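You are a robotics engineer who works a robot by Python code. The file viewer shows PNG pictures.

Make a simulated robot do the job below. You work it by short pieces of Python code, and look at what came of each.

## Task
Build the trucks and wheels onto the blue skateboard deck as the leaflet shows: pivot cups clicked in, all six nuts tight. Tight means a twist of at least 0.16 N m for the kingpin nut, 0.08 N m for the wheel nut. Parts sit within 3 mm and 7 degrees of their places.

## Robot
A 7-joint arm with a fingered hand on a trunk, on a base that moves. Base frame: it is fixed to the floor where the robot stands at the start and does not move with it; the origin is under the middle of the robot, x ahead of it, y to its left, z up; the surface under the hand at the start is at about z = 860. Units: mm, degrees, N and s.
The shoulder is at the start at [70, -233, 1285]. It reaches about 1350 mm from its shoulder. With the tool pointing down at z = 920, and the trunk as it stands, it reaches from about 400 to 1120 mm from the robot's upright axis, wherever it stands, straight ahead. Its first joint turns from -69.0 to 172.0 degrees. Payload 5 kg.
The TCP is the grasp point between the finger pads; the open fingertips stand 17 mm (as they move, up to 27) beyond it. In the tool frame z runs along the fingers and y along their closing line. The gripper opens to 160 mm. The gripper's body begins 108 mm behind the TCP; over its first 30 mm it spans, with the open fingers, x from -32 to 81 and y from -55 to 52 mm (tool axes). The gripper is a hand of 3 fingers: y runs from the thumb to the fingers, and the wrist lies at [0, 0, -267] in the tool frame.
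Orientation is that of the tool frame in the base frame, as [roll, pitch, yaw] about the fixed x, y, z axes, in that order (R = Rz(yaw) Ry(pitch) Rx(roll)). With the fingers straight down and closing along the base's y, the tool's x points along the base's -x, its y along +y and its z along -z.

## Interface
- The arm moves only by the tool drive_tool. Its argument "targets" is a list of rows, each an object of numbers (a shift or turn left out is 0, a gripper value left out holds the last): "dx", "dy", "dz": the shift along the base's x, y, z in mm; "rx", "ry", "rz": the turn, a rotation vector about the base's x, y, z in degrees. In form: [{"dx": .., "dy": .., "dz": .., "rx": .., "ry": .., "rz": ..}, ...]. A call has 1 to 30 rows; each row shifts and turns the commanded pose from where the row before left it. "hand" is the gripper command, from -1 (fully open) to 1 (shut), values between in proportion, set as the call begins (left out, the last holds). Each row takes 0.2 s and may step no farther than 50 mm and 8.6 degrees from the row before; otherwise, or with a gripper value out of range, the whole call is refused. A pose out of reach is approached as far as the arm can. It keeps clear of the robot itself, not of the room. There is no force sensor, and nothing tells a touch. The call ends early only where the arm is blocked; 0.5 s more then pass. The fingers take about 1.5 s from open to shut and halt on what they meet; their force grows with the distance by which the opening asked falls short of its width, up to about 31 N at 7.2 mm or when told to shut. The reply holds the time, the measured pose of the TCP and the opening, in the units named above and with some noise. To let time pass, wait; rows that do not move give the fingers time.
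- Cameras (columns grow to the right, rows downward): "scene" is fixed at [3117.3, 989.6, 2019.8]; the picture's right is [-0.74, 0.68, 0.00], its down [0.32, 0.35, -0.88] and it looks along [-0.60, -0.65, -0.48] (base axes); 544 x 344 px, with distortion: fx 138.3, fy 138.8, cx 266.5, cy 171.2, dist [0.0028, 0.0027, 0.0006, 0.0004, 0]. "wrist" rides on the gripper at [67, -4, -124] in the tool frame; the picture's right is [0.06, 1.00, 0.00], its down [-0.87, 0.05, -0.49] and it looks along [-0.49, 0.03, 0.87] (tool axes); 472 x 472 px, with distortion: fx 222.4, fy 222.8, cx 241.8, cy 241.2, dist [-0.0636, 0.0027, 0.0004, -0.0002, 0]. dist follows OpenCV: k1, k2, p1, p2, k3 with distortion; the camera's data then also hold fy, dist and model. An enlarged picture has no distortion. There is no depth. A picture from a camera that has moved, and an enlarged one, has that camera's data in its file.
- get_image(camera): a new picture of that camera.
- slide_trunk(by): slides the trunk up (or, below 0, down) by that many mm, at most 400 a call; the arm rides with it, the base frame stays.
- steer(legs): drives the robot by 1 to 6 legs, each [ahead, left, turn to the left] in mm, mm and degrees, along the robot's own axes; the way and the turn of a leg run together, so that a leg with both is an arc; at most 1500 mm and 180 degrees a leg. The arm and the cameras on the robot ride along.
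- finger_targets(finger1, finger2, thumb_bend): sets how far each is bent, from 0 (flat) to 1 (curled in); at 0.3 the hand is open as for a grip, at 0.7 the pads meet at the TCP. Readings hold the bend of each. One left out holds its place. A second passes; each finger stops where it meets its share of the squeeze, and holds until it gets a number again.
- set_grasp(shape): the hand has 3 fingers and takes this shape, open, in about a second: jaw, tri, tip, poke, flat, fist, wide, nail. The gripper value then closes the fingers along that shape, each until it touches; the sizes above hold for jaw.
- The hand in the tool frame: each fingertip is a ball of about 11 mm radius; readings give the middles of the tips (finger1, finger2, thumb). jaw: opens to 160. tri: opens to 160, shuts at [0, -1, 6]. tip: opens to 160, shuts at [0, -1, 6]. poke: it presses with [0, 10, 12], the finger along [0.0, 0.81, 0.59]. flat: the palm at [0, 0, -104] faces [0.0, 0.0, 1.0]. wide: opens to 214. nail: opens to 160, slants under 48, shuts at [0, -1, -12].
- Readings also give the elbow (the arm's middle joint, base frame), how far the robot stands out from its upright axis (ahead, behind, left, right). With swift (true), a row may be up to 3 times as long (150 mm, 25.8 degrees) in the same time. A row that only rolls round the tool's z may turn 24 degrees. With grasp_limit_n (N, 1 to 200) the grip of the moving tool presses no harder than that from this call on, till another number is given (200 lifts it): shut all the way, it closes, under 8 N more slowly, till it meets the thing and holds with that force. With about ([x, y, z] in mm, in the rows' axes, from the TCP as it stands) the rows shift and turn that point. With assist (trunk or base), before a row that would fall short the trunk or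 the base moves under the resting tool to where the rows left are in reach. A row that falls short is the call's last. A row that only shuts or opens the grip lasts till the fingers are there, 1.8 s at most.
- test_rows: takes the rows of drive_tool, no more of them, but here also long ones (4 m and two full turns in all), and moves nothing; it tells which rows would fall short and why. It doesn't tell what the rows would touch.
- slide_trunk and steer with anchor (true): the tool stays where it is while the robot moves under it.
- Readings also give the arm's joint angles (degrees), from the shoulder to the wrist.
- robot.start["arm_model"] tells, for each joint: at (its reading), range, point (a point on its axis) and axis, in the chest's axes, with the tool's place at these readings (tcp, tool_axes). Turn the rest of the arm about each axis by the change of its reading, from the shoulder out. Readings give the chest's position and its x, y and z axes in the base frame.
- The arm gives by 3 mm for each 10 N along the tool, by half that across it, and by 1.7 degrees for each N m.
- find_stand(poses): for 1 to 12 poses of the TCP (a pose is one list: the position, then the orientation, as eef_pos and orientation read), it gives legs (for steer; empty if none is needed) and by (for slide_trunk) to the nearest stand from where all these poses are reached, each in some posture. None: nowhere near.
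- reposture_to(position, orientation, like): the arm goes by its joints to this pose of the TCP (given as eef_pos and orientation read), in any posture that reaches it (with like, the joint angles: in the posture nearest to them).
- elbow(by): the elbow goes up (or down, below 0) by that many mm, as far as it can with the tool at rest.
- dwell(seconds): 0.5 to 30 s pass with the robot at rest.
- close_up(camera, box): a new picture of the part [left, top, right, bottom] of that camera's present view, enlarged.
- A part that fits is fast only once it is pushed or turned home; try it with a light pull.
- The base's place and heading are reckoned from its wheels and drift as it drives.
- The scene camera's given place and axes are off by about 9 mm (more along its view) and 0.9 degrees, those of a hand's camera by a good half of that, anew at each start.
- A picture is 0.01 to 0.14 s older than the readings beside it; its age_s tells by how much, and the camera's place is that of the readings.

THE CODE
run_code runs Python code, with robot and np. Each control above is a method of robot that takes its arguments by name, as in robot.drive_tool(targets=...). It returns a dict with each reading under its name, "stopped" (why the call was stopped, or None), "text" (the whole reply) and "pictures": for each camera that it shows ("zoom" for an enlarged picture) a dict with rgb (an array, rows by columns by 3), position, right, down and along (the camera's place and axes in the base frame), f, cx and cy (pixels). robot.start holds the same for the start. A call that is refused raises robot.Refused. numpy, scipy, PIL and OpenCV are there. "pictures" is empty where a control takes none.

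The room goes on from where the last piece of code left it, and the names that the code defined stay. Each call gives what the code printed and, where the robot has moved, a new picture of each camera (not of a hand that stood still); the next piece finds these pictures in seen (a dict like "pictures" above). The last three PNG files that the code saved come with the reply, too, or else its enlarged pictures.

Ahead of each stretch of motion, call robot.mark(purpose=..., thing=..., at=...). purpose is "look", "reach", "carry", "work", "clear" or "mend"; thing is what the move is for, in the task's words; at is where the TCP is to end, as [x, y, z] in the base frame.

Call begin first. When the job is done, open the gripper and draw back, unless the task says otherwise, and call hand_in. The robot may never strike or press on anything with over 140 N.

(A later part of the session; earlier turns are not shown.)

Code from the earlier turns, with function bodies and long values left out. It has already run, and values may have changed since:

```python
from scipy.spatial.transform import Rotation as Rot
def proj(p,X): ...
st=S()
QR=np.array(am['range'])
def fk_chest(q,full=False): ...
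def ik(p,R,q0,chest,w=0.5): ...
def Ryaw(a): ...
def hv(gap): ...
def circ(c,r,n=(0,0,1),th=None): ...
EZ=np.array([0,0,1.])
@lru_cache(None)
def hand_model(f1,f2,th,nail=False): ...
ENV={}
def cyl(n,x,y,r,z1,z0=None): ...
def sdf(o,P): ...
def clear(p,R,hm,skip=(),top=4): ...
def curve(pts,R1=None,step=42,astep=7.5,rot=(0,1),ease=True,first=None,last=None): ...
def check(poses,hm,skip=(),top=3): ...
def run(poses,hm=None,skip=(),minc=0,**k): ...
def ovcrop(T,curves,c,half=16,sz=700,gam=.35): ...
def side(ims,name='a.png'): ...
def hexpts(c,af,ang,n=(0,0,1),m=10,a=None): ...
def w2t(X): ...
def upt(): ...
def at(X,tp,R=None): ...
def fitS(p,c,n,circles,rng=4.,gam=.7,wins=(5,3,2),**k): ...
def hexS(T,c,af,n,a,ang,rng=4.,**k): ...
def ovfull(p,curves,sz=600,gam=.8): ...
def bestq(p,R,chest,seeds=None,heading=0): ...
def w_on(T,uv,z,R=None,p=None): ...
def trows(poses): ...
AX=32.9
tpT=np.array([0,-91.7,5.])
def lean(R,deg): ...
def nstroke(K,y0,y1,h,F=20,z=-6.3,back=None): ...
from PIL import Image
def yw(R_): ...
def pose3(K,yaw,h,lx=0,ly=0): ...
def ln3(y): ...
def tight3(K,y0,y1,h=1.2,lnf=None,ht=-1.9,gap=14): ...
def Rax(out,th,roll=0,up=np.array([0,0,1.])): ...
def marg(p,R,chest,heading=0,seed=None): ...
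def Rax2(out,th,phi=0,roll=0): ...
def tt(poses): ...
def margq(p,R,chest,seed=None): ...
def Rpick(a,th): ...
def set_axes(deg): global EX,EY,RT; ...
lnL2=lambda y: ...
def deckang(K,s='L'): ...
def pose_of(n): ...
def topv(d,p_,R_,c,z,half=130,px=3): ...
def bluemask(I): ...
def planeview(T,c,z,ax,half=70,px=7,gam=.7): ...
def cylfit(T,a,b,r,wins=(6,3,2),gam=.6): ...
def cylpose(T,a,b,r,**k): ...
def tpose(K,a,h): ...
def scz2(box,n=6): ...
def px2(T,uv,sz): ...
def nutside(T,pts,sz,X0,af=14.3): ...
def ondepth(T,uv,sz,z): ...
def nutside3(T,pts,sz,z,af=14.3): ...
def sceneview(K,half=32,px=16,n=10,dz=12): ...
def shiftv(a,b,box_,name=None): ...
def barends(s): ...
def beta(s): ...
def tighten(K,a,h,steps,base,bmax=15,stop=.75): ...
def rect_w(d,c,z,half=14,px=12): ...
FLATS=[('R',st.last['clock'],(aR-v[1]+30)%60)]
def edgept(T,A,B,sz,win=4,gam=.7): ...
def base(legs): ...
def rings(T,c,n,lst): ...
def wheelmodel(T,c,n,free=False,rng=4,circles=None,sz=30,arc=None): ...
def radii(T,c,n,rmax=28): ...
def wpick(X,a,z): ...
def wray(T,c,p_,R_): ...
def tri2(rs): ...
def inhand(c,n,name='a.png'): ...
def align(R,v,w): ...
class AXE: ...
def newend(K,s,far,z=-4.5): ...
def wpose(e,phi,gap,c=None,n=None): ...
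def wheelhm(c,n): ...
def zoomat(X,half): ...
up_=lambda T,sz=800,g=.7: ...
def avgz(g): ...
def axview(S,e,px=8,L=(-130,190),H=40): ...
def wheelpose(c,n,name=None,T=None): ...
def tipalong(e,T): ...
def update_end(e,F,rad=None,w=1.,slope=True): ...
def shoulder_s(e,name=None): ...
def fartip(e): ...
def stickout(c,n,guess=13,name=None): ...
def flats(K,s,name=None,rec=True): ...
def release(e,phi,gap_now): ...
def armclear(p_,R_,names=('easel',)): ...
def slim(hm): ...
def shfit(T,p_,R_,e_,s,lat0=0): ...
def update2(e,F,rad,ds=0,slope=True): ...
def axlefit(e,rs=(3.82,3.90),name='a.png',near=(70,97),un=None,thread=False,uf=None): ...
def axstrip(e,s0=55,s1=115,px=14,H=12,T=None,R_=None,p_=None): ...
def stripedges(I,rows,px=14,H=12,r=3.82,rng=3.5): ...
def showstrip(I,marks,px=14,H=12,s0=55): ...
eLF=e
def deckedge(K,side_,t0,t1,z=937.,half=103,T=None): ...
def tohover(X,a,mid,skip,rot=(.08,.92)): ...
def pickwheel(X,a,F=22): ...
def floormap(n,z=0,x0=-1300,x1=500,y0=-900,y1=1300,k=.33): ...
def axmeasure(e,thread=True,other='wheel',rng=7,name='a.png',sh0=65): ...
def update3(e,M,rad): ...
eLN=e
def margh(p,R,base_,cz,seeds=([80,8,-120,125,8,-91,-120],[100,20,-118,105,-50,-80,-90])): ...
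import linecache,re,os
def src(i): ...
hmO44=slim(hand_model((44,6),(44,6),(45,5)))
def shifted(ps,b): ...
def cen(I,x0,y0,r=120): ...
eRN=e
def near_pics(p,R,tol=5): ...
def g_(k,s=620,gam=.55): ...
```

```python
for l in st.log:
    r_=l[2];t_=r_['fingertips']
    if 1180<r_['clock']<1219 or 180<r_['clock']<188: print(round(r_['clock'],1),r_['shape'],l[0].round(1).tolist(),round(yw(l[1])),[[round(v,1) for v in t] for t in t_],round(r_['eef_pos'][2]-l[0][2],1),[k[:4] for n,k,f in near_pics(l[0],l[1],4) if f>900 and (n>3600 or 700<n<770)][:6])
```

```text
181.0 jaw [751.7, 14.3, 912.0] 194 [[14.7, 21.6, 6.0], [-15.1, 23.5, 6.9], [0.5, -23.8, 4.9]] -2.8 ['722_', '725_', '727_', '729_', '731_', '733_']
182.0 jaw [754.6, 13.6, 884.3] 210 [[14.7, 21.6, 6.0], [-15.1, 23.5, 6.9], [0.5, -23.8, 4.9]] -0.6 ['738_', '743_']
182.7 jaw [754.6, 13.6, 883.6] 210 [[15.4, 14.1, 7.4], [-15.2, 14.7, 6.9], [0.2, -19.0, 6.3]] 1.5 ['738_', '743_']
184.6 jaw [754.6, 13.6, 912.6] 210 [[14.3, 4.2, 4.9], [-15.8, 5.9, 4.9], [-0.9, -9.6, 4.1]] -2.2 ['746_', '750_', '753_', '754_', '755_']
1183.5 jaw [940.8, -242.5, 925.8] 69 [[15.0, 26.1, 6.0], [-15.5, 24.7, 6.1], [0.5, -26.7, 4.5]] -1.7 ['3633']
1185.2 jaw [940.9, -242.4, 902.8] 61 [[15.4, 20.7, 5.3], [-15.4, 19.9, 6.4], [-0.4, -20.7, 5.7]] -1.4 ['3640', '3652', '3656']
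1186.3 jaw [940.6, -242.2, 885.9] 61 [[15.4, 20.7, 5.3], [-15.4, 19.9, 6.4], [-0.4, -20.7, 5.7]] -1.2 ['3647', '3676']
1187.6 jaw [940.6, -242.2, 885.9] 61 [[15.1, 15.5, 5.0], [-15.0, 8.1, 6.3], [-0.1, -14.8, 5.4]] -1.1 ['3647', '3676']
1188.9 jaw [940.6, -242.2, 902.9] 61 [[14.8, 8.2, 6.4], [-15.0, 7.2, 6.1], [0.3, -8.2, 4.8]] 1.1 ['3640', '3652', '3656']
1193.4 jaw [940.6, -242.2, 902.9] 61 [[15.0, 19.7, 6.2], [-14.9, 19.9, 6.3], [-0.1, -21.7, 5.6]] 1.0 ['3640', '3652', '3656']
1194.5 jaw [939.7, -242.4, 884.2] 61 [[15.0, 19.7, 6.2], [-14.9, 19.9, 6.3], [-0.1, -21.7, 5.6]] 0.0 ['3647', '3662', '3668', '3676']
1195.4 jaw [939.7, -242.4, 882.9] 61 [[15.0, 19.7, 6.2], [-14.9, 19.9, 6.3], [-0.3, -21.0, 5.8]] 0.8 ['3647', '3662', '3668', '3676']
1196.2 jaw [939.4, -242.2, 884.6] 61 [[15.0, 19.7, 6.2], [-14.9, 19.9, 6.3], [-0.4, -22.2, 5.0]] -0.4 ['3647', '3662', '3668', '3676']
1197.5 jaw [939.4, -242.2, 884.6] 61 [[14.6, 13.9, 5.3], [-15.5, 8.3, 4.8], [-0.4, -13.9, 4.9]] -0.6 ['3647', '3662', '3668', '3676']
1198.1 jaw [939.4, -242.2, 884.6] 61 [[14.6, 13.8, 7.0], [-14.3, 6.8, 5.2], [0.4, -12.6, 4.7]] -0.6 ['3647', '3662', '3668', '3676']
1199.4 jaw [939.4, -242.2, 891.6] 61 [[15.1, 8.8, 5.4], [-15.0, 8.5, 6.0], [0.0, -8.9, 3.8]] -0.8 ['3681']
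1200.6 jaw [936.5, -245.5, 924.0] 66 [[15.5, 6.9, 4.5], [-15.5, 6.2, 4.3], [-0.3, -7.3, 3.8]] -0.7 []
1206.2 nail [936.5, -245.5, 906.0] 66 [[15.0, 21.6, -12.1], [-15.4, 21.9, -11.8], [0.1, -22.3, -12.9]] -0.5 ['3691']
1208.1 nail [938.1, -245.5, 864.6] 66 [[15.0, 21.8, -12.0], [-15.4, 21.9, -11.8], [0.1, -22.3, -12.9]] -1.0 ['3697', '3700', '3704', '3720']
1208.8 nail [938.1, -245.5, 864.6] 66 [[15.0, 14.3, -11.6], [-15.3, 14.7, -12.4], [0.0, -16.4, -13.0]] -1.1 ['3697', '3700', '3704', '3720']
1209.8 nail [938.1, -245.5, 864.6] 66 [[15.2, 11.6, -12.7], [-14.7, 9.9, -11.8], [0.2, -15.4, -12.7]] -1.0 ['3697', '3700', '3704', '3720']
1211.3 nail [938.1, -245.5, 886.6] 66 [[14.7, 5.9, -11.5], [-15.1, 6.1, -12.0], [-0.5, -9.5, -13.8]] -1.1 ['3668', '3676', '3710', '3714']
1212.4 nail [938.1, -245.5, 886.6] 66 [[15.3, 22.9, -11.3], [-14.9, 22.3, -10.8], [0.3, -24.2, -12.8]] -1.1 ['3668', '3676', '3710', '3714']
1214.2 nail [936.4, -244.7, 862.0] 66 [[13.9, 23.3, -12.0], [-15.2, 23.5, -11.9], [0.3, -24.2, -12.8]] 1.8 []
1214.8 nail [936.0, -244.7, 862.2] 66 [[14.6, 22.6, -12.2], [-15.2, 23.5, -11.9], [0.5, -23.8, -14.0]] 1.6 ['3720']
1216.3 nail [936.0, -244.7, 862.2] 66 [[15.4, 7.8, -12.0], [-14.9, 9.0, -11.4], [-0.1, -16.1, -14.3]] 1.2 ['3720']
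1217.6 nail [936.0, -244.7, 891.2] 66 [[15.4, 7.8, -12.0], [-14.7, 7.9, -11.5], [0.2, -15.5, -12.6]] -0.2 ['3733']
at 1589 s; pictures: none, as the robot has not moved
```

```python
import time
SK=np.radians(27.)
def nutframe(th,fing=2,camlow=True):
    """pinch line u, nut's outward axis n and lean direction l, in the tool frame"""
    sg=-1 if fing==2 else 1;u=np.array([sg*np.sin(SK),np.cos(SK),0]);w=np.array([np.cos(SK),-sg*np.sin(SK),0])*(1 if camlow else -1);z=np.array([0,0,1.]);t=np.radians(th)
    return u,-z*np.cos(t)+w*np.sin(t),-(z*np.sin(t)+w*np.cos(t))
def Rnut(out,n,l,phi):
    """phi: clockwise seen from outside, 0 = the hand leans straight up"""
    up=EZ-out*(out@EZ);up/=np.linalg.norm(up);L=Rot.from_rotvec(-out*phi,degrees=True).apply(up);l=l-n*(l@n);l/=np.linalg.norm(l)
    return Rot.from_matrix(np.c_[out,L,np.cross(out,L)]@np.c_[n,l,np.cross(n,l)].T)
def armpts(q,b,cz):
    Q=Rot.from_euler('z',b[2],degrees=True);return Q.apply(fk_chest(q,True)[2]+[7,0,0])+[b[0],b[1],cz]
def sweep(X,out,th,b,cz,camlow=True,tp=(-7.5,.5,-10),phs=np.arange(-105,106,15),seeds=([98,0,-125,80,-60,60],[60,10,-60,80,-60,0],[45,7,-83,124,-67,-100],[100,20,-118,105,-50,-80])):
    u,n,l=nutframe(th,2 if camlow else 1,camlow);Q=Rot.from_euler('z',-b[2],degrees=True);res={}
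    def sol(ph,q0):
        R_=Rnut(out,n,l,ph);p_=at(X,tp,R_);return ik(Q.apply(p_-[b[0],b[1],cz])-[7,0,0],Q*R_,np.array(q0,float),np.zeros(3),w=2.)
    mg=lambda q:float(np.min(np.minimum(q-QR[:,0],QR[:,1]-q)))
    for ph in phs:
        best=None
        for q0 in ([res[ph-15][1]] if ph-15 in res else [])+[s+[q7] for s in seeds for q7 in(-100,100)]:
            q,er=sol(ph,q0)
            if er<2.5 and (best is None or mg(q)>best[0]): best=(mg(q),q)
            if best and best[0]>8: break
        if best: res[ph]=best
    o=[]
    for ph,(m,q) in res.items():
        P=armpts(q,b,cz);c=min(sdf(ENV['easel'],p_[None])[0]-r for p_,r in[(P[5],40),(P[4],45)]+[(P[4]+(P[3]-P[4])*u_,50) for u_ in(.2,.5)]);o.append((int(ph),round(m),int(q[6]),int(min(c,99))))
    return o
t0=time.time();XRF=eRN.A-eRN.out*113;XLF=eLF.A+eLF.out*113;XRN=eRN.A+eRN.out*113;XLN=eLN.A+eLN.out*113;print(XRF,XLF,XRN,XLN)
for th in(32,45):
    print('RF',th,sweep(XRF,-eRN.out,th,[110,-50,0],1416),time.time()-t0)
    print('LF',th,sweep(XLF,eLF.out,th,[130,380,0],1416))
```

```text
[701.73  51.79 987.7 ] [720.61 489.13 992.36] [476.08  64.12 990.65] [491.42 495.19 992.27]
RF 32 [(-105, 26, -121, 99), (-90, 17, -126, 99), (-75, 17, -135, 99), (-60, 19, -139, 99), (-45, 21, -140, 99), (-30, 20, -136, 99), (-15, 16, -131, 99), (0, 9, -123, 99), (15, 0, -117, 99)] 5.798083066940308
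LF 32 [(-105, 24, -120, -31), (-90, 17, -125, -40), (-75, 16, -135, -22), (-60, 18, -140, -5), (-45, 19, -140, 9), (-30, 19, -137, 21), (-15, 15, -132, 28), (0, 8, -124, 32), (15, 0, -121, 31)]
RF 45 [(-105, 26, -131, 99), (-90, 24, -140, 99), (-75, 27, -145, 99), (-60, 26, -145, 99), (-45, 30, -141, 99), (-30, 31, -135, 99), (-15, 26, -128, 99), (0, 19, -122, 99), (15, 10, -119, 99), (30, 0, -130, 98)] 20.00960922241211
LF 45 [(-105, 26, -130, -36), (-90, 23, -140, -12), (-75, 26, -145, 11), (-60, 26, -146, 34), (-45, 29, -142, 54), (-30, 30, -136, 70), (-15, 25, -129, 81), (0, 19, -123, 86), (15, 10, -120, 85), (30, 0, -129, 77)]
at 1589 s; pictures: none, as the robot has not moved
```

```python
def rng_(o,m=4,c=8): 
    return [(a,b,q) for a,b,q,cl in o if b>=m and cl>=c]
def show(o):
    o=rng_(o);return '%s..%s q7 %s..%s n%d'%(o[0][0],o[-1][0],o[0][2],o[-1][2],len(o)) if o else '-'
t0=time.time()
for th in(32,45):
    for b,cz in(([130,380,0],1540),([130,550,0],1416),([130,550,0],1540),([130,720,0],1540)):
        print('LF',th,b,cz,show(sweep(XLF,eLF.out,th,b,cz,phs=np.arange(-90,76,15))))
print(time.time()-t0)
```

```text
LF 32 [130, 380, 0] 1540 -45..-15 q7 -143..-136 n3
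LF 32 [130, 550, 0] 1416 -45..-15 q7 -152..-145 n3
LF 32 [130, 550, 0] 1540 -30..-15 q7 -153..-149 n2
LF 32 [130, 720, 0] 1540 -30..-30 q7 168..168 n1
LF 45 [130, 380, 0] 1540 -75..15 q7 -146..-125 n7
LF 45 [130, 550, 0] 1416 -75..15 q7 -152..-128 n7
LF 45 [130, 550, 0] 1540 -75..15 q7 158..-131 n7
LF 45 [130, 720, 0] 1540 -75..0 q7 143..-150 n5
116.42561197280884
at 1589 s; pictures: none, as the robot has not moved
```

```python
t0=time.time()
for th in(32,45,60):
    for b,cz in(([-48,-196,0],1416),([-48,-196,0],1250)):
        print('RN',th,b,cz,rng_(sweep(XRN,eRN.out,th,b,cz,phs=np.arange(-60,151,15)),2))
print(time.time()-t0)
```

```text
RN 32 [-48, -196, 0] 1416 [(15, 2, 12), (30, 9, -130), (45, 17, -104), (60, 21, -78), (75, 23, -56), (90, 25, -38), (105, 29, -22), (120, 31, -8), (135, 28, 5), (150, 24, 18)]
RN 32 [-48, -196, 0] 1250 [(45, 6, 31), (60, 9, 63), (75, 11, -81), (90, 12, -56), (105, 15, -37), (120, 19, -21), (135, 23, -7), (150, 22, 5)]
RN 45 [-48, -196, 0] 1416 [(15, 7, -10), (30, 18, 16), (45, 17, 68), (60, 15, 125), (75, 9, 152), (90, 23, -24), (105, 28, -12), (120, 34, -1), (135, 33, 9), (150, 27, 22)]
RN 45 [-48, -196, 0] 1250 [(30, 4, -20), (45, 8, 0), (60, 7, 58), (75, 8, 125), (90, 10, -33), (105, 14, -20), (120, 18, -9), (135, 24, 0), (150, 28, 11)]
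RN 60 [-48, -196, 0] 1416 [(15, 9, 115), (30, 19, 109), (45, 16, 55), (60, 16, -7), (75, 18, -12), (90, 23, -8), (105, 29, -3), (120, 36, 3), (135, 37, 13), (150, 30, 24)]
RN 60 [-48, -196, 0] 1250 [(0, 5, 111), (15, 12, 117), (30, 12, 119), (45, 8, 113), (60, 7, 67), (75, 7, 3), (90, 10, -2), (105, 14, -1), (120, 20, 2), (135, 27, 8), (150, 32, 17)]
65.31899428367615
at 1589 s; pictures: none, as the robot has not moved
```

```python
L_=[i for i in range(100,646) if 'simpush' in src(i) or 'tpT' in src(i)];print(L_,tpT)
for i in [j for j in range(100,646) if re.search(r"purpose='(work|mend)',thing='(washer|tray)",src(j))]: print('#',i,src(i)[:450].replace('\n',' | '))
```

```text
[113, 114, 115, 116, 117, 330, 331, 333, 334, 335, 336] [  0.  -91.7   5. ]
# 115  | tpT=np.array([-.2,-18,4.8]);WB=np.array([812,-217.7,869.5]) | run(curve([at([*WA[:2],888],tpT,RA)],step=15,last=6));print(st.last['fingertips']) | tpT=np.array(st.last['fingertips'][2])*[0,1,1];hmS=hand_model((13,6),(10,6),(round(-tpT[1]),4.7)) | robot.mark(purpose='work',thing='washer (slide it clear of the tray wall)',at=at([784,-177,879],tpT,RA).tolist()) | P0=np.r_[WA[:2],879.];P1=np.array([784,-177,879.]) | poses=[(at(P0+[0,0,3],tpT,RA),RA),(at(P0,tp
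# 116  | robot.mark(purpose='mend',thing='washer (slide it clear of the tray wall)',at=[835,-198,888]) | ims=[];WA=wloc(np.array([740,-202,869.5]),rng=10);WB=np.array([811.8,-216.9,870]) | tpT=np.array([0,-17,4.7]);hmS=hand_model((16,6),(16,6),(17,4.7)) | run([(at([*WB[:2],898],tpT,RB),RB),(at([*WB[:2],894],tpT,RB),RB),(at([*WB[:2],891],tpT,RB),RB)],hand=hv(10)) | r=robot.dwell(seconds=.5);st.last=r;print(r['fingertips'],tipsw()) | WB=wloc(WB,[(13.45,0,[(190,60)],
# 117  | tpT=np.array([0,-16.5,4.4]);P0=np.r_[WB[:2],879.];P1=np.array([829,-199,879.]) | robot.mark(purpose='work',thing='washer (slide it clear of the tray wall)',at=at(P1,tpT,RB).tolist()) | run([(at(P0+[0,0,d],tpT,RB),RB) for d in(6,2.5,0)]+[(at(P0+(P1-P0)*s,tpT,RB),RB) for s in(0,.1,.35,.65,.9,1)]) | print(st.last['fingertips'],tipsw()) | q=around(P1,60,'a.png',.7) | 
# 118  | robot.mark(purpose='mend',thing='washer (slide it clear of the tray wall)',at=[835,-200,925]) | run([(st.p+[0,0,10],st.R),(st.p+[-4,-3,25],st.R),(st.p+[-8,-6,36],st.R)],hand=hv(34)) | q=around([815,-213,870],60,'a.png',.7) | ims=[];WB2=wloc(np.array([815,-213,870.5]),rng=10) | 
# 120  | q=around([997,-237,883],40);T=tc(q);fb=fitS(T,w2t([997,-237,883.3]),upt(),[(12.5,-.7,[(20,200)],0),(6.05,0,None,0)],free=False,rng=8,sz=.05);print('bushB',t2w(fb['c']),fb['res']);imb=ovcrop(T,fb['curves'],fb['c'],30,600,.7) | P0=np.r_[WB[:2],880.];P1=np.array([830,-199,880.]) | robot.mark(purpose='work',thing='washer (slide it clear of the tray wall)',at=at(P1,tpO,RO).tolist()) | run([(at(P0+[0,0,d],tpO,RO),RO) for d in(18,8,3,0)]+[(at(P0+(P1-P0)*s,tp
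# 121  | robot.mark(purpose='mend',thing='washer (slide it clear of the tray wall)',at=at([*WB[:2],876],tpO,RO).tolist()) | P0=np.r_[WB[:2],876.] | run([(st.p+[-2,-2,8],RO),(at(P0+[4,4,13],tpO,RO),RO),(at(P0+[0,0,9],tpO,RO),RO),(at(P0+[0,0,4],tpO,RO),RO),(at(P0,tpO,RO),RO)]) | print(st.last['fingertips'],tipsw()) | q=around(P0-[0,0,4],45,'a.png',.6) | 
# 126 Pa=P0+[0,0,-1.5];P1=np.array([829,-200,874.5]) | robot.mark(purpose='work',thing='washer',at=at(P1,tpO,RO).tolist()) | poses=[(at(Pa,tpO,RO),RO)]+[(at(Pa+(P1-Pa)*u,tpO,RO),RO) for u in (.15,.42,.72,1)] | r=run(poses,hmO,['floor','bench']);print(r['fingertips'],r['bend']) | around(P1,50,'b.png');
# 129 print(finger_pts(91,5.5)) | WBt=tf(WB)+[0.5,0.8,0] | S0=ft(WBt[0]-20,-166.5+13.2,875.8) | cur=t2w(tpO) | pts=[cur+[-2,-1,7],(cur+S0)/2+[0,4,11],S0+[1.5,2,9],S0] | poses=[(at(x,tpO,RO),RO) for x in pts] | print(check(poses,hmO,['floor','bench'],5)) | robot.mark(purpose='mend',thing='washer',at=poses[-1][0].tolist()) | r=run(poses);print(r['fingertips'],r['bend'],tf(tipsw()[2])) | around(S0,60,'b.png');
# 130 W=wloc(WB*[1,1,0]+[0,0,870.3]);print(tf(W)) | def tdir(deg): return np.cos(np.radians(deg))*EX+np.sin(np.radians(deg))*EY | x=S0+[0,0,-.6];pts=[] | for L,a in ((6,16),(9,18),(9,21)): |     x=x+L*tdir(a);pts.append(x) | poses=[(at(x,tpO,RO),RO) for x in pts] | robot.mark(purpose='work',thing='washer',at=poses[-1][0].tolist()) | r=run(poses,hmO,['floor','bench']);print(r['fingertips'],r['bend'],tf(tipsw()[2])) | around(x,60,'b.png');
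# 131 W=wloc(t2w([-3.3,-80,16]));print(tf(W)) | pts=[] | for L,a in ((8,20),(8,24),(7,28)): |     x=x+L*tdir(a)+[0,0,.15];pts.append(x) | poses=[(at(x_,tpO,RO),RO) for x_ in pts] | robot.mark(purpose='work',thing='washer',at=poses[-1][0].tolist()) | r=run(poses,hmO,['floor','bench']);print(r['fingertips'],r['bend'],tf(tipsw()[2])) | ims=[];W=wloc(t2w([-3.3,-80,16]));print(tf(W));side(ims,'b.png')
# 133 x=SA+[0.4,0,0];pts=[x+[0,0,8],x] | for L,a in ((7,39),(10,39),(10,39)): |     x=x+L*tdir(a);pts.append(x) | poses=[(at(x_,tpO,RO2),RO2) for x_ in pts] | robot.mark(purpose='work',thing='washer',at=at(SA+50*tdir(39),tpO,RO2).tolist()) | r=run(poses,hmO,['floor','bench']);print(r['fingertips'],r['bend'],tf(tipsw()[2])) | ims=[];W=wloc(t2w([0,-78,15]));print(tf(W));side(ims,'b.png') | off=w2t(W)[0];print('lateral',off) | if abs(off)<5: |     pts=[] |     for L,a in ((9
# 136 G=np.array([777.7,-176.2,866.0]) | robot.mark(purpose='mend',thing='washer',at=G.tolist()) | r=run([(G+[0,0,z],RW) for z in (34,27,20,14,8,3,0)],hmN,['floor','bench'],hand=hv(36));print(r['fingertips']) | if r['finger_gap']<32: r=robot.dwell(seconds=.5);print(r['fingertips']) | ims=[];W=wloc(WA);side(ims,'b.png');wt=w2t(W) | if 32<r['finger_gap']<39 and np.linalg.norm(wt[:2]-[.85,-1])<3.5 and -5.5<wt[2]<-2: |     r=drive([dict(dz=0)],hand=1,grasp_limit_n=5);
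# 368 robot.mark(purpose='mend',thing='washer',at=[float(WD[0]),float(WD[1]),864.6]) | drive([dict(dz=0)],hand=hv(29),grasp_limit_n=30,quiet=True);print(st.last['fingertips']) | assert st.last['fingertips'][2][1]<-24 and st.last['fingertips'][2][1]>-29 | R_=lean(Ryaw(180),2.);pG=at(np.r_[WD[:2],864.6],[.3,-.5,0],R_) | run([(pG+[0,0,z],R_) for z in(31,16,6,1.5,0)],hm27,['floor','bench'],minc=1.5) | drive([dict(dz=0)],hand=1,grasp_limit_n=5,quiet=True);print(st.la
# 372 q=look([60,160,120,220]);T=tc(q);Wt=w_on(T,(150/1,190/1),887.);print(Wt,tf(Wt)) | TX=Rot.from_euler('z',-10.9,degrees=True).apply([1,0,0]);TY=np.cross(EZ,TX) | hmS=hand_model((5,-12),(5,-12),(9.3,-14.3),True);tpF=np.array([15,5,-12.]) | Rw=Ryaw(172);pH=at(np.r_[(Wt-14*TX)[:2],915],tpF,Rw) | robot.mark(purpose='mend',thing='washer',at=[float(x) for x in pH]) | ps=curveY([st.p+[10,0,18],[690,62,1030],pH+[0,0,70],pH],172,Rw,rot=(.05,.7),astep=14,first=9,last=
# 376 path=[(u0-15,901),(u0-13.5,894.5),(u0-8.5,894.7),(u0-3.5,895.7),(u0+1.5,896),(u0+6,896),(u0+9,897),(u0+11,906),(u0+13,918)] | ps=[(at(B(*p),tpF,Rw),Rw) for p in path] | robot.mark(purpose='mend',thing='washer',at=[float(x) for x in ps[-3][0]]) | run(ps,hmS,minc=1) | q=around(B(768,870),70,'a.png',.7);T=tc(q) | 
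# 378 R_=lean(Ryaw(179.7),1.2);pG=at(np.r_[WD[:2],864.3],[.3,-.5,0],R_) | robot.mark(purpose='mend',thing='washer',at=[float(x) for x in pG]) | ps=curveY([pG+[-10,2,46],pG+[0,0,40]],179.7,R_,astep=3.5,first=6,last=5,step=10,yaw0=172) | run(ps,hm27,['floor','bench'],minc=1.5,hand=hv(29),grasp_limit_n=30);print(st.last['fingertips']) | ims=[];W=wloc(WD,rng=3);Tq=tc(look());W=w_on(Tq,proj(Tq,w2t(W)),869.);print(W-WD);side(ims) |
at 1589 s; pictures: none, as the robot has not moved
```

```python
t0=time.time()
for b in([85,-100,0],[95,50,0],[115,200,0]):
    for th in(35,45):
        print('RF',th,b,rng_(sweep(XRF,-eRN.out,th,b,1416,phs=np.arange(-135,31,15),seeds=([98,0,-125,80,-60,60],[60,10,-60,80,-60,0])),3))
for b in([115,200,0],[125,300,0]):
    print('LF',45,b,rng_(sweep(XLF,eLF.out,45,b,1416,phs=np.arange(-90,31,15),seeds=([98,0,-125,80,-60,60],[60,10,-60,80,-60,0])),3))
print(time.time()-t0)
```

```text
RF 35 [85, -100, 0] [(-135, 8, 142), (-120, 16, 142), (-105, 24, 147), (-90, 14, 158), (-75, 21, -133), (-60, 22, -136), (-45, 23, -137), (-30, 21, -134), (-15, 16, -128), (0, 8, -119)]
RF 45 [85, -100, 0] [(-135, 13, -130), (-120, 27, -123), (-105, 29, -127), (-90, 25, -135), (-75, 28, -140), (-60, 30, -141), (-45, 32, -139), (-30, 30, -133), (-15, 25, -127), (0, 17, -122), (15, 5, -117)]
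RF 35 [95, 50, 0] [(-135, 4, 142), (-120, 11, 141), (-105, 20, 142), (-90, 20, 151), (-75, 12, -138), (-60, 14, -145), (-45, 16, -147), (-30, 16, -144), (-15, 12, -139), (0, 6, -133)]
RF 45 [95, 50, 0] [(-135, 8, 141), (-120, 18, 139), (-105, 22, 148), (-90, 10, 162), (-75, 21, -147), (-60, 21, -150), (-45, 23, -148), (-30, 26, -142), (-15, 21, -135), (0, 15, -130), (15, 7, -126)]
RF 35 [115, 200, 0] [(-120, 6, 146), (-105, 13, 143), (-90, 15, 143), (-75, 18, 151), (-60, 7, 164), (-45, 4, -159), (-30, 6, -157), (-15, 5, -151)]
RF 45 [115, 200, 0] [(-120, 10, 143), (-105, 19, 141), (-90, 20, 150), (-75, 8, 163), (-60, 10, -162), (-45, 11, -161), (-30, 17, -154), (-15, 15, -147), (0, 10, -139), (15, 4, -133)]
LF 45 [115, 200, 0] [(-75, 30, -136), (-60, 32, -136), (-45, 28, -134), (-30, 23, -128), (-15, 15, -123), (0, 6, -116)]
LF 45 [125, 300, 0] [(-75, 28, -141), (-60, 30, -141), (-45, 34, -138), (-30, 32, -132), (-15, 25, -126), (0, 16, -121), (15, 5, -116)]
17.21045994758606
at 1589 s; pictures: none, as the robot has not moved
```

```python
def wnfit(T,X,p_=None,R_=None,rng=5,af=12.3):
    """free wheel nut with its top at height X[2]; returns the middle of the top and the direction of a flat's normal"""
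    p_=st.p if p_ is None else p_;R_=R_ or st.R;up=R_.inv().apply(EZ);best=None
    for an in range(0,60,10):
        try: g=hexS(T,R_.inv().apply(X-p_),af,up,R_.inv().apply([1.,0,0]),an,rng=rng,wins=(6,3,2),fixaf=True)
        except Exception: continue
        if g is not None and (best is None or g['sc']>best['sc']): best=g
    return p_+R_.apply(best['c']),best['ang']%60,best
ims=[]
for nme in('wnutC','wnutD'):
    T,p_,R_=globals()['T_'+nme];W,an,g=wnfit(T,np.r_[ENV[nme][1]+[-5,-6],874.3],p_,R_,rng=7);print(nme,W,an,g['sc'],ENV[nme][1])
    up=R_.inv().apply(EZ);P,N=hexpts(g['c']-8*up,12.7,g['ang'],up,a=R_.inv().apply([1.,0,0]));ims.append(ovcrop(T,g['curves']+[proj(T,P),proj(T,circ(g['c'],4.2,up))],g['c'],13,700,.7))
side(ims,'a.png')
```

```text
wnutC [897.42  41.01 874.3 ] 14.84439394444672 36 [903.03  45.5 ]
wnutD [902.61  97.95 874.3 ] 1.351474462385625 26 [907.19 101.37]
at 1589 s; pictures: a.png
```

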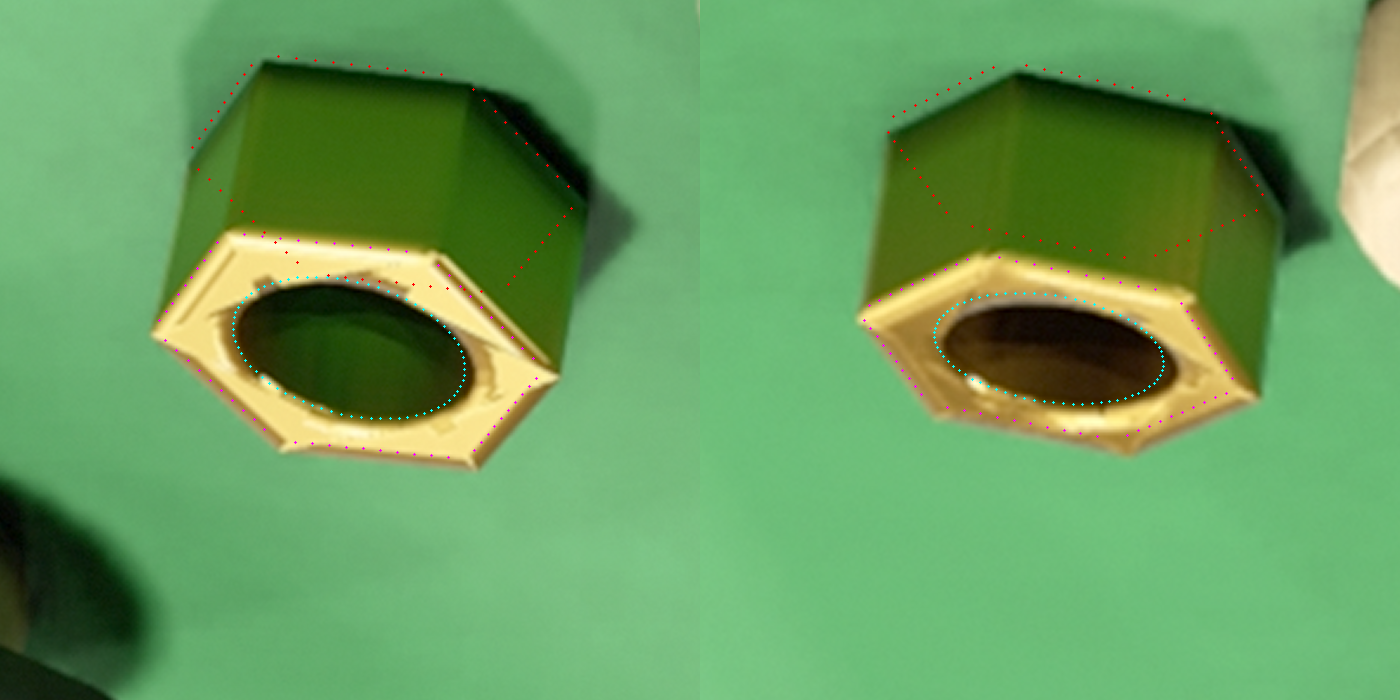

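```python
def shiftenv(d,names):
    d=np.array(d,float)
    for n in names:
        o=ENV[n]
        if o[0]=='cyl': ENV[n]=('cyl',o[1]+d[:2],o[2],o[3]+d[2],o[4]+d[2])
        elif o[0]=='box': ENV[n]=('box',o[1]+d,o[2],o[3])
        else: ENV[n]=('cap',o[1]+d,o[2]+d,o[3])
TRN=[n for n in ENV if n.startswith(('floor','wall','peg','wnut','post','tool'))]
shiftenv([-5,-4,-1.5],TRN)
for n in('peg1','peg2','peg3','peg4'): ENV[n+'s']=('cyl',ENV[n][1],4,866,885.5)
for n in('post1','post2'): ENV[n+'s']=('cyl',ENV[n][1],4.5,866,901)
TRN=[n for n in ENV if n.startswith(('floor','wall','peg','wnut','post','tool'))]
def nailhand(y1,y2,yt):
    hm=slim(hand_model((y1,-12),(y2,-12),(yt,-13),True));pts=[]
    for x0,y,s,z in((15,y1,-1,-12),(-15,y2,-1,-12),(0,-yt,1,-13)): pts+=[(x0+dx,y+s*7,z+10.3,.7) for dx in(-6.5,0,6.5)]
    return hm[0]+['nail']*9,np.vstack([hm[1],pts])
hN20=nailhand(20,20,21);hN14=nailhand(7,14,14)
for nme,an in(('wnutC',14.8),('wnutD',1.4)):
    X=np.r_[ENV[nme][1],866.3]
    for f,off,tx in((2,63,-7.5),(1,117,7.5)):
        print(nme,f,[(round(a),min(clear(at(X,(tx,0,-1.5),Ryaw(a)),Ryaw(a),h,[nme,'floor','bench'],1)[0][:2] for h in(hN20,hN14))) for a in (an-off)%60+np.arange(0,360,60)])
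o=ENV['wallL'];WD_=o[2][:,0];print(o,WD_)
u45,n45,l45=nutframe(45)
def Rwall(lean_az,th=45):
    u,n,l=nutframe(th);L=np.array([np.cos(np.radians(lean_az)),np.sin(np.radians(lean_az)),0]);return Rot.from_matrix(np.c_[EZ,L,np.cross(EZ,L)]@np.c_[n,l,np.cross(n,l)].T)
for s in(-140,-120,-100,-60):
    Xw=o[1]+WD_*s;Xw[2]=886.5;print(s,Xw,[(az,clear(at(Xw,(-7.5,0,-12.5),Rwall(az)),Rwall(az),hN20,[],3)) for az in(169,-11)])
ch=np.array([92,-100,1416.]);Xw=o[1]+WD_*-130;Xw[2]=886.5
for R_ in(Ryaw(192),Rwall(169),Ryaw(16),Rwall(-11)): print(bestq(at(Xw,(-7.5,0,-12.5),R_),R_,ch))
```

```text
wnutC 2 [(12, (-10.7, 'peg2')), (72, (-7.7, 'peg2')), (132, (-20.8, 'post1')), (192, (-2.2, 'peg3s')), (252, (-13.8, 'post1')), (312, (-20.9, 'post1'))]
wnutC 1 [(18, (-6.2, 'peg3s')), (78, (-13.5, 'peg2s')), (138, (-10.7, 'peg2')), (198, (-7.0, 'peg3s')), (258, (-13.1, 'peg2s')), (318, (-12.8, 'post1'))]
wnutD 2 [(58, (-15.7, 'post1')), (118, (-12.9, 'peg3s')), (178, (-12.6, 'post1')), (238, (-15.9, 'post1')), (298, (-12.9, 'peg3s')), (358, (-6.1, 'peg3'))]
wnutD 1 [(4, (-10.7, 'peg4s')), (64, (-11.7, 'peg3')), (124, (-4.1, 'peg3')), (184, (-11.2, 'peg4s')), (244, (-18.1, 'post1')), (304, (-4.1, 'peg3'))]
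('box', array([945.86, 185.29, 870.  ]), array([[ 0.98,  0.19,  0.  ],
       [-0.19,  0.98,  0.  ],
       [ 0.  ,  0.  ,  1.  ]]), array([162.5,   2. ,  11.5])) [ 0.98 -0.19  0.  ]
-140 [808.39 211.76 886.5 ] [(169, [(1.0, 'deck', 'palm'), (6.5, 'floor', 'nail'), (8.3, 'bench', 'th1')]), (-11, [(-1.6, 'easel', 'palm'), (3.1, 'floor', 'th1'), (6.9, 'wallN', 'nail')])]
-120 [828.03 207.98 886.5 ] [(169, [(6.5, 'floor', 'nail'), (8.3, 'bench', 'th1'), (9.2, 'wallL', 'f22')]), (-11, [(-14.1, 'easel', 'palm'), (3.1, 'floor', 'th1'), (8.3, 'bench', 'th1')])]
-100 [847.67 204.2  886.5 ] [(169, [(1.5, 'easel', 'th2'), (3.6, 'wnutB', 'nail'), (6.5, 'floor', 'nail')]), (-11, [(-17.1, 'easel', 'f20'), (2.9, 'wnutB', 'th2'), (3.1, 'floor', 'th1')])]
-60 [886.95 196.64 886.5 ] [(169, [(-14.2, 'easel', 'th1'), (4.3, 'peg4s', 'f22'), (6.5, 'floor', 'nail')]), (-11, [(-15.1, 'easel', 'f10'), (-12.0, 'peg4s', 'th1'), (-4.6, 'peg4', 'th1')])]
(9.2, [89, -14, -116, 66, -66, 10, -110])
(15.8, [50, -4, -90, 86, 37, -99, 124])
(10.2, [89, -13, -114, 69, -67, 8, 68])
None
at 1589 s; pictures: none, as the robot has not moved
```

```python
p1=st.p-st.R.apply([0,0,40]);robot.mark(purpose='clear',thing='wheel',at=[530,10,1085])
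ps=curve([p1,p1+[18,-10,40],[530,10,1085]],st.R,step=46,first=12,last=14);print(trows(ps)[:80])
run(ps,hmO44,['haxleR','hmidR'],minc=3)
robot.mark(purpose='reach',thing='wheel nut',at=[890,40,863])
r=robot.set_grasp(shape='nail');st.last=r
r=base([[133,96,0]])
XC=np.array([897.4,41,874.3]);Rk=Ryaw(191.8);tpF2=np.array([-7.5,0,-9.7]);pH=at(XC+[0,0,48],tpF2,Rk)
for rot in((.1,.9),(.25,1)):
    ps=curve([[770,80,1065],pH+[-15,4,60],pH],Rk,step=46,astep=8.4,rot=rot,first=12,last=8);print(len(ps),check(ps,slim(hand_model((91,6),(91,6),(92,5)))[0:2],['floor'],2) if 0 else check(ps,hN20,['floor']),trows(ps)[:120])
```

```text
every row is in reach
fingertips at the last pose, as now bent (base frame): [[5
clear [(5.9, 'wheelRN', 'th2', 0), (7.5, 'deck', 'f22', 0), (17.6, 'tailR0', 'f22', 0)] 6
t 1590.8 cmd [ 530.   10. 1085.] meas-cmd [ 0.61 -3.35  2.67] rot [ 0.47  0.28 -0.15] gap 66.4 q [37, 11, -65, 133, -58, -99, -114] 
base [-48.3, -195.1, -0.6] -> [84.5, -101.3, -0.6]  cmd [ 664.4   103.23 1085.  ] meas-cmd [ 2.03 -2.81  3.41] [-0.09  0.45 -0.19] t 1597.8
13 [(21.6, 'wheelRF', 'f21', 1), (24.9, 'post1s', 'nail', 12), (25.4, 'post1', 'nail', 12)] would fall short: row 4, 5, 6, 7, 8, 9, 10, 11 (row 4: the arm would meet the robot's body; short by 13.0 mm and 4.0 deg
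13 [(18.5, 'wheelRF', 'f20', 2), (24.9, 'post1s', 'nail', 12), (25.4, 'post1', 'nail', 12)] would fall short: row 5, 6, 7, 8, 9, 10, 11, 12, 13 (row 5: the arm would meet the robot's body; short by 6.0 mm and 2.0
at 1598 s; pictures: scene, wrist
```

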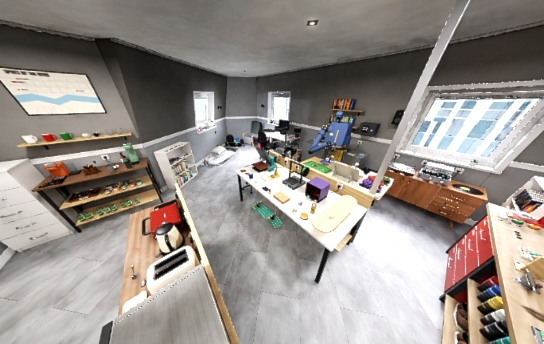

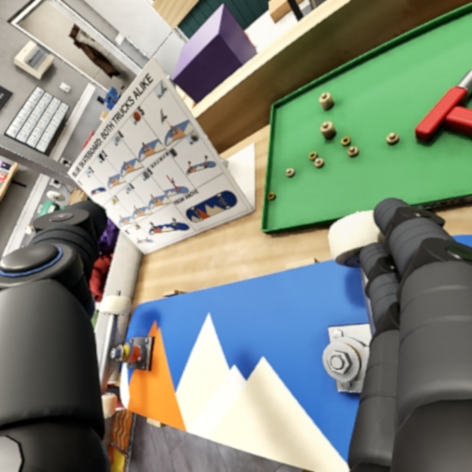

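```python
KR=eRN.A+AX*np.cross(EZ,-eRN.out)+[0,0,4.5];flats(KR,'R','a.png');print(st.last['joint angles'],st.last['elbow'])
for mid,rot in(([[790,90,1075],pH+[-10,4,70]],(.45,1)),([[800,40,1080],pH+[-5,0,70]],(.35,1)),([[800,20,1085],pH+[0,-10,80]],(.5,1)),([[780,40,1120],pH+[0,0,110]],(.3,.9))):
    ps=curve(mid+[pH],Rk,step=46,astep=8.4,rot=rot,first=12,last=8);print(len(ps),check(ps,hN20,['floor'],2),trows(ps)[:170])
```

```text
R flats 7.4 20 1597.8
[36.3, 10.4, -64.0, 132.7, -57.4, -99.5, -115.6] [499.6, -400.6, 978.8]
14 [(22.2, 'wheelRF', 'f20', 2), (24.9, 'post1s', 'nail', 13)] every row is in reach
fingertips at the last pose, as now bent (base frame): [[941.0, -46.0, 907.0], [911.0, -53.0, 908.0], [889.0, 130.0, 908.0]]
14 [(22.2, 'wheelRF', 'f21', 1), (24.9, 'post1s', 'nail', 13)] every row is in reach
fingertips at the last pose, as now bent (base frame): [[941.0, -46.0, 907.0], [912.0, -52.0, 908.0], [889.0, 130.0, 908.0]]
15 [(22.6, 'wheelRF', 'f21', 1), (24.9, 'post1s', 'nail', 14)] every row is in reach
fingertips at the last pose, as now bent (base frame): [[941.0, -47.0, 907.0], [911.0, -53.0, 908.0], [889.0, 129.0, 908.0]]
15 [(24.9, 'post1s', 'nail', 14), (25.4, 'post1', 'nail', 14)] would fall short: row 6, 7, 8, 9, 10, 11, 12, 13 (row 6: the arm would meet the robot's body; short by 29.0 mm and 8.0 degrees; another posture of the arm reaches the las
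at 1598 s; pictures: scene, wrist, a.png
```

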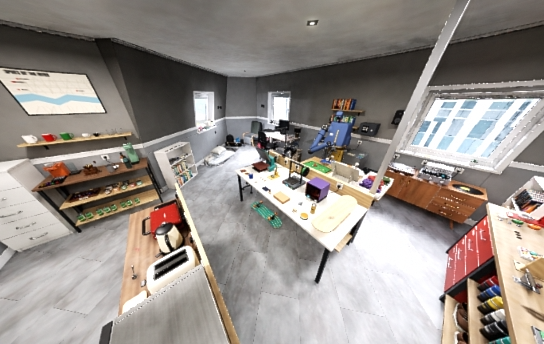

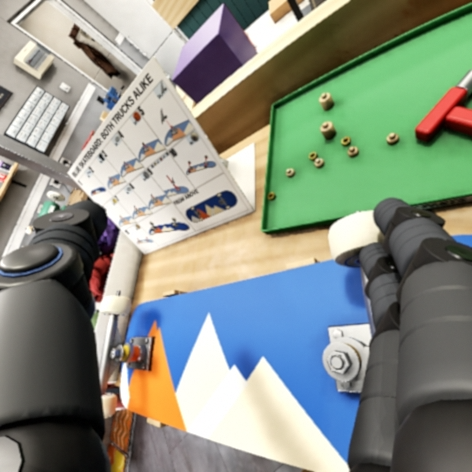

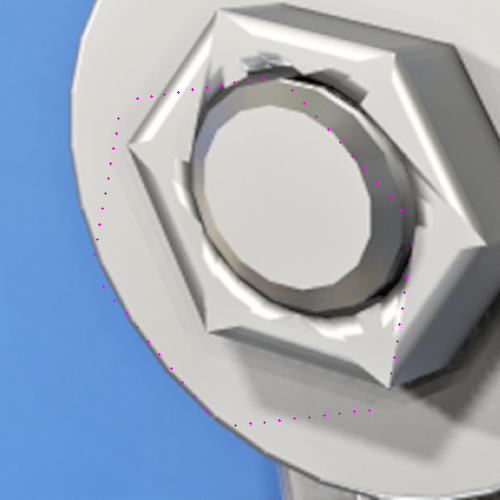

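```python
FLATS.pop();T=zoomat(KR,26);g=fitS(T,w2t(KR),upt(),[(3.8,0,None,0)],rng=7,free=False,sz=.01,wins=(4,2));K_=w_on(T,proj(T,g['c']),KR[2]);print(K_,KR,g['res']);flats(K_,'R','b.png');KRs=K_.copy()
ps=curve([[800,40,1080],pH+[-5,0,70],pH],Rk,step=46,astep=8.4,rot=(.35,1),first=12,last=8)
robot.mark(purpose='reach',thing='wheel nut',at=list(map(float,pH-[0,0,50])))
r=run(ps+[ps[-1]],hN20,['floor'],minc=10,hand=hv(19),grasp_limit_n=30);print(r['fingertips'],r['elbow'])
T=zoomat(XC,75);W,an,g=wnfit(zoomat(XC,28),XC,rng=8,af=12.6);print(W,an,g['sc'])
ovfull(T,[proj(T,circ(w2t(np.r_[ENV[n][1],ENV[n][4]]),ENV[n][2],upt())) for n in('peg2s','peg3s','peg2','peg3','post1','wnutD','wnutC')],900,.7).save('a.png')
```

```text
[591.02  90.77 993.67] [590.7   90.8  993.67] 0.20734437874907088
R flats 20.5 22 1597.8
clear [(22.2, 'wheelRF', 'f21', 1), (24.9, 'post1s', 'nail', 13), (25.4, 'post1', 'nail', 13)] 15
t 1602.3 cmd [904.74  42.53 912.6 ] meas-cmd [ 2.34 -1.72  3.07] rot [-0.16  0.02 -0.08] gap 19.0 q [90, 2, -108, 73, -73, 5, -120] 
[[15.3, 20.6, -11.6], [-14.5, 20.1, -11.6], [-0.6, -21.5, -12.9]] [714.9, -322.8, 1402.4]
[900.66  43.   874.3 ] 14.386274337017182 49
at 1602 s; pictures: scene, wrist, b.png, a.png
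```

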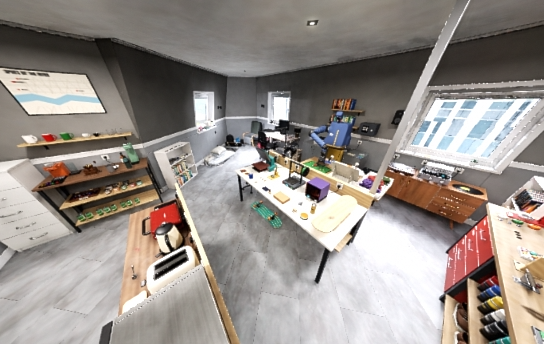

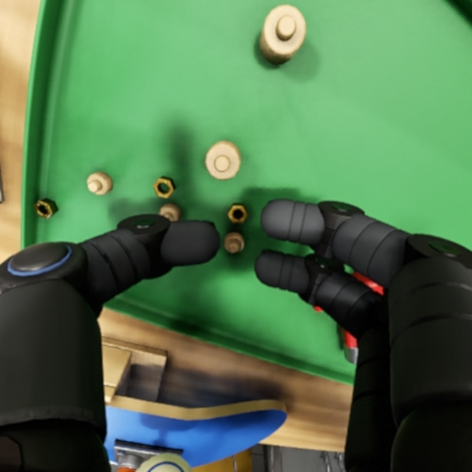

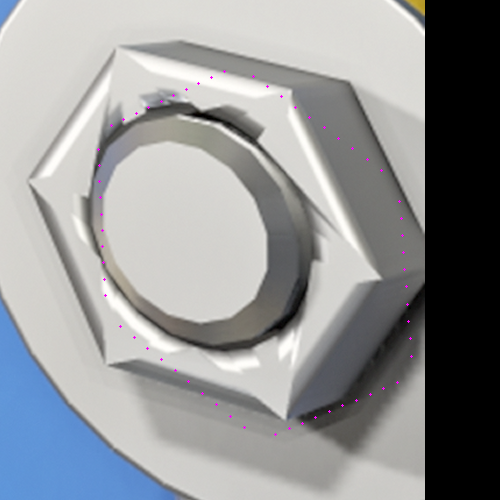

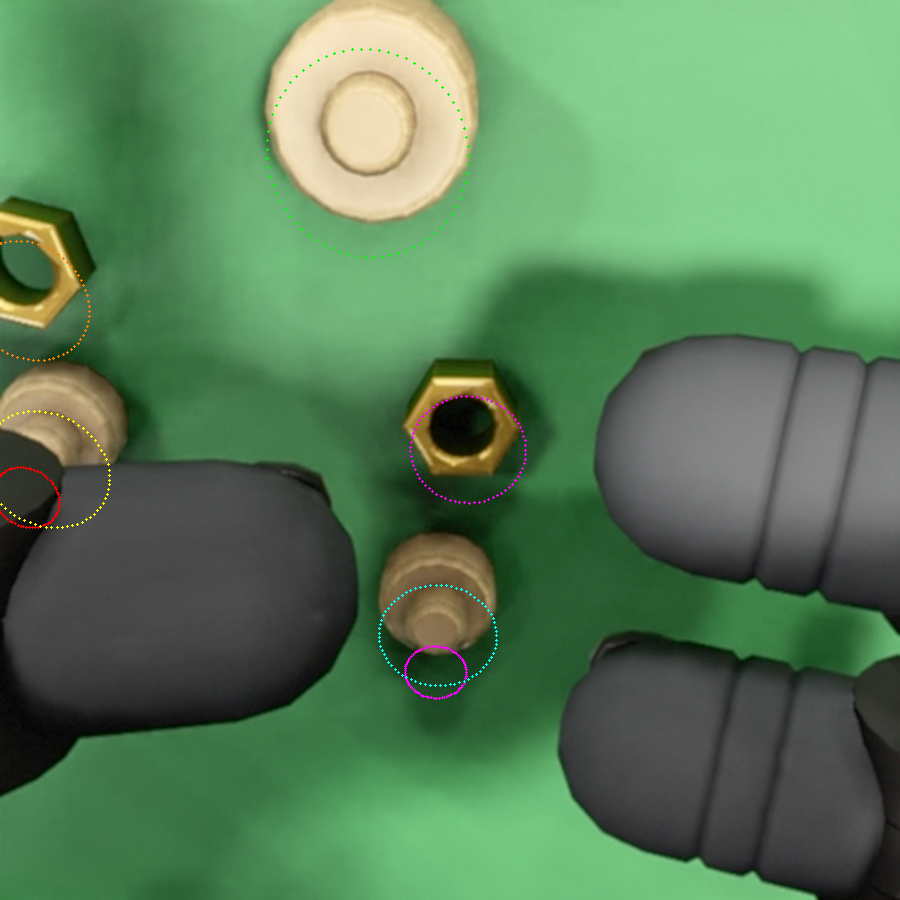

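```python
shiftenv([4.5,2,0],TRN);XC=W.copy();anC=an;cyl('wnutC',XC[0],XC[1],7.5,874.3)
ims=[]
for n,r_,z,arc in(('peg2',8,876.5,None),('peg3',8,876.5,[(190,370)]),('peg4',8,876.5,None),('post1',9.7,894.5,None)):
    X_=np.r_[ENV[n][1],z];T=zoomat(X_,30);g=fitS(T,w2t(X_),upt(),[(r_,0,arc,0)],rng=5,free=False,sz=.01,wins=(4,2));W_=w_on(T,proj(T,g['c']),z);print(n,W_,W_[:2]-ENV[n][1],round(g['res'],2))
    ims.append(ovcrop(T,g['curves']+[proj(T,circ(g['c']+upt()*h,3.8,upt())) for h in(8,)]+[proj(T,circ(w2t(np.r_[W_[:2],866.3]),r_,upt()))],g['c'],15,450,.7));globals()['W_'+n]=W_
side(ims,'a.png')
for nme in('wnutD','wnutB'):
    X_=np.r_[ENV[nme][1],874.3];W_,a_,g=wnfit(zoomat(X_,30),X_,rng=7,af=12.6);print(nme,W_,a_,g['sc']);globals()['X_'+nme]=(W_,a_)
```

```text
peg2 [875.99  39.92 876.5 ] [ 0.54 -0.35] 0.77
peg3 [888.33  90.76 876.5 ] [ 2.17 -3.49] 1.06
peg4 [898.33 148.71 876.5 ] [ 3.25 -1.91] 0.39
post1 [937.39  62.   894.5 ] [-0.78 -1.45] 0.9
wnutD [905.37  99.24 874.3 ] 1.3351222929248892 50
wnutB [863.68 190.87 874.3 ] 48.48268741850584 37
at 1602 s; pictures: a.png
```

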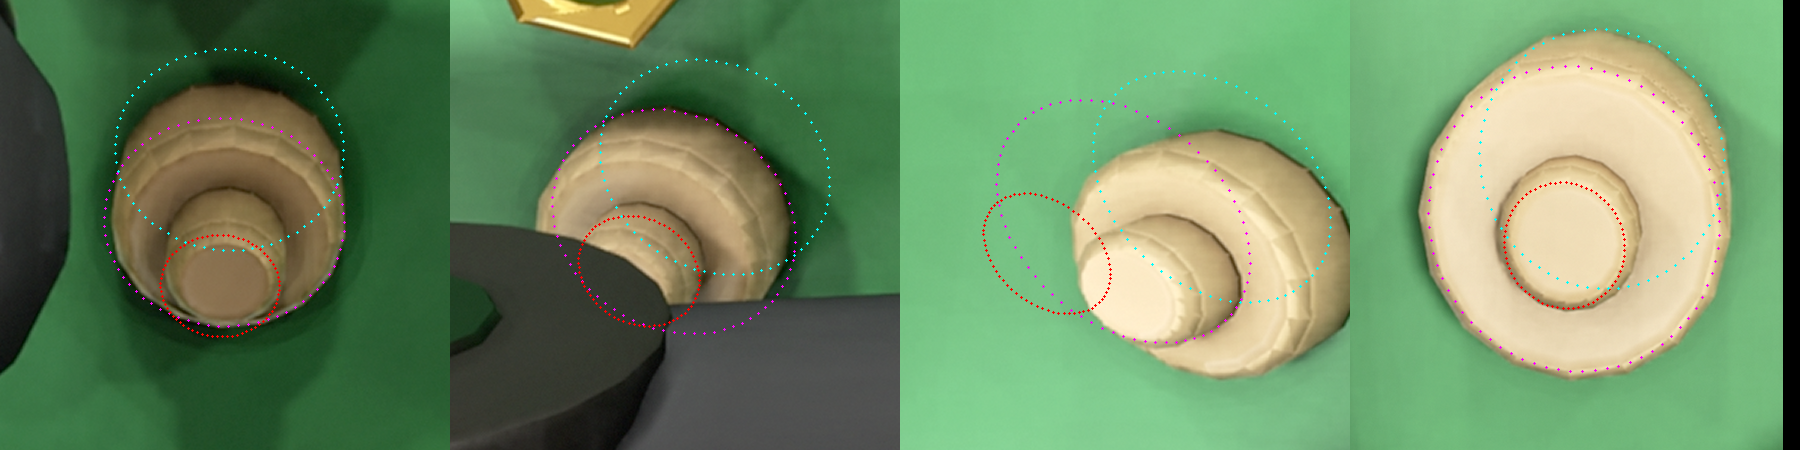

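```python
for n,c in(('peg2',(873.8,39.5)),('peg3',(885.3,93)),('peg4',(895.5,146)),('peg1',ENV['peg1'][1]+[-1,-1])): cyl(n,c[0],c[1],7.8,873.5,866);cyl(n+'s',c[0],c[1],3.9,881,866)
cyl('post1',937.4,62,10,895,866);cyl('post1s',937.4,62,4.5,900,866);cyl('wnutD',*X_wnutD[0][:2],7.5,874.3,866);cyl('wnutB',*X_wnutB[0][:2],7.5,874.3,866)
def npick(X,a,z,ln=1.5): R_=lean(Ryaw(a),ln);return (at(np.r_[X[:2],z],(-7.5,-.3,-1.7),R_),R_)
print(lean(Ryaw(190),1.5).apply([0,1,0]),[(a,clear(*npick(XC,a,866.3),hN20,['wnutC','floor','bench'],2)) for a in(188,190,192)])
aC=190.5
run([npick(XC,aC,z) for z in(900,888,878,873,871,871)],hN20,['wnutC','floor','bench'],minc=0)
T=zoomat(XC,30);W,an,g=wnfit(T,XC,rng=3,af=12.6);print(W,an,g['sc'],w2t(W),st.last['fingertips']);ovfull(T,g['curves'],800,.7).save('a.png')
```

```text
[ 0.17 -0.98  0.03] [(188, [(-1.5, 'wnutD', 'th1'), (0.5, 'peg3s', 'th1')]), (190, [(-1.3, 'wnutD', 'th1'), (-1.0, 'peg3s', 'th1')]), (192, [(-2.6, 'peg3s', 'th1'), (-1.1, 'wnutD', 'th1')])]
clear [(1.1, 'peg3s', 'th1', 4), (3.3, 'wnutD', 'th1', 4), (5.1, 'peg3', 'th1', 4)] 6
t 1603.8 cmd [908.09  44.03 869.31] meas-cmd [ 2.44 -1.5   2.28] rot [-0.2   0.08 -0.19] gap 19.0 q [89, -1, -114, 70, -69, 6, -119] 
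[900.63  42.99 874.3 ] 14.656247892373484 48 [-7.53 -0.21 -5.  ] [[15.3, 20.6, -11.6], [-14.5, 20.1, -11.6], [-0.6, -21.5, -12.9]]
at 1604 s; pictures: scene, wrist, a.png
```

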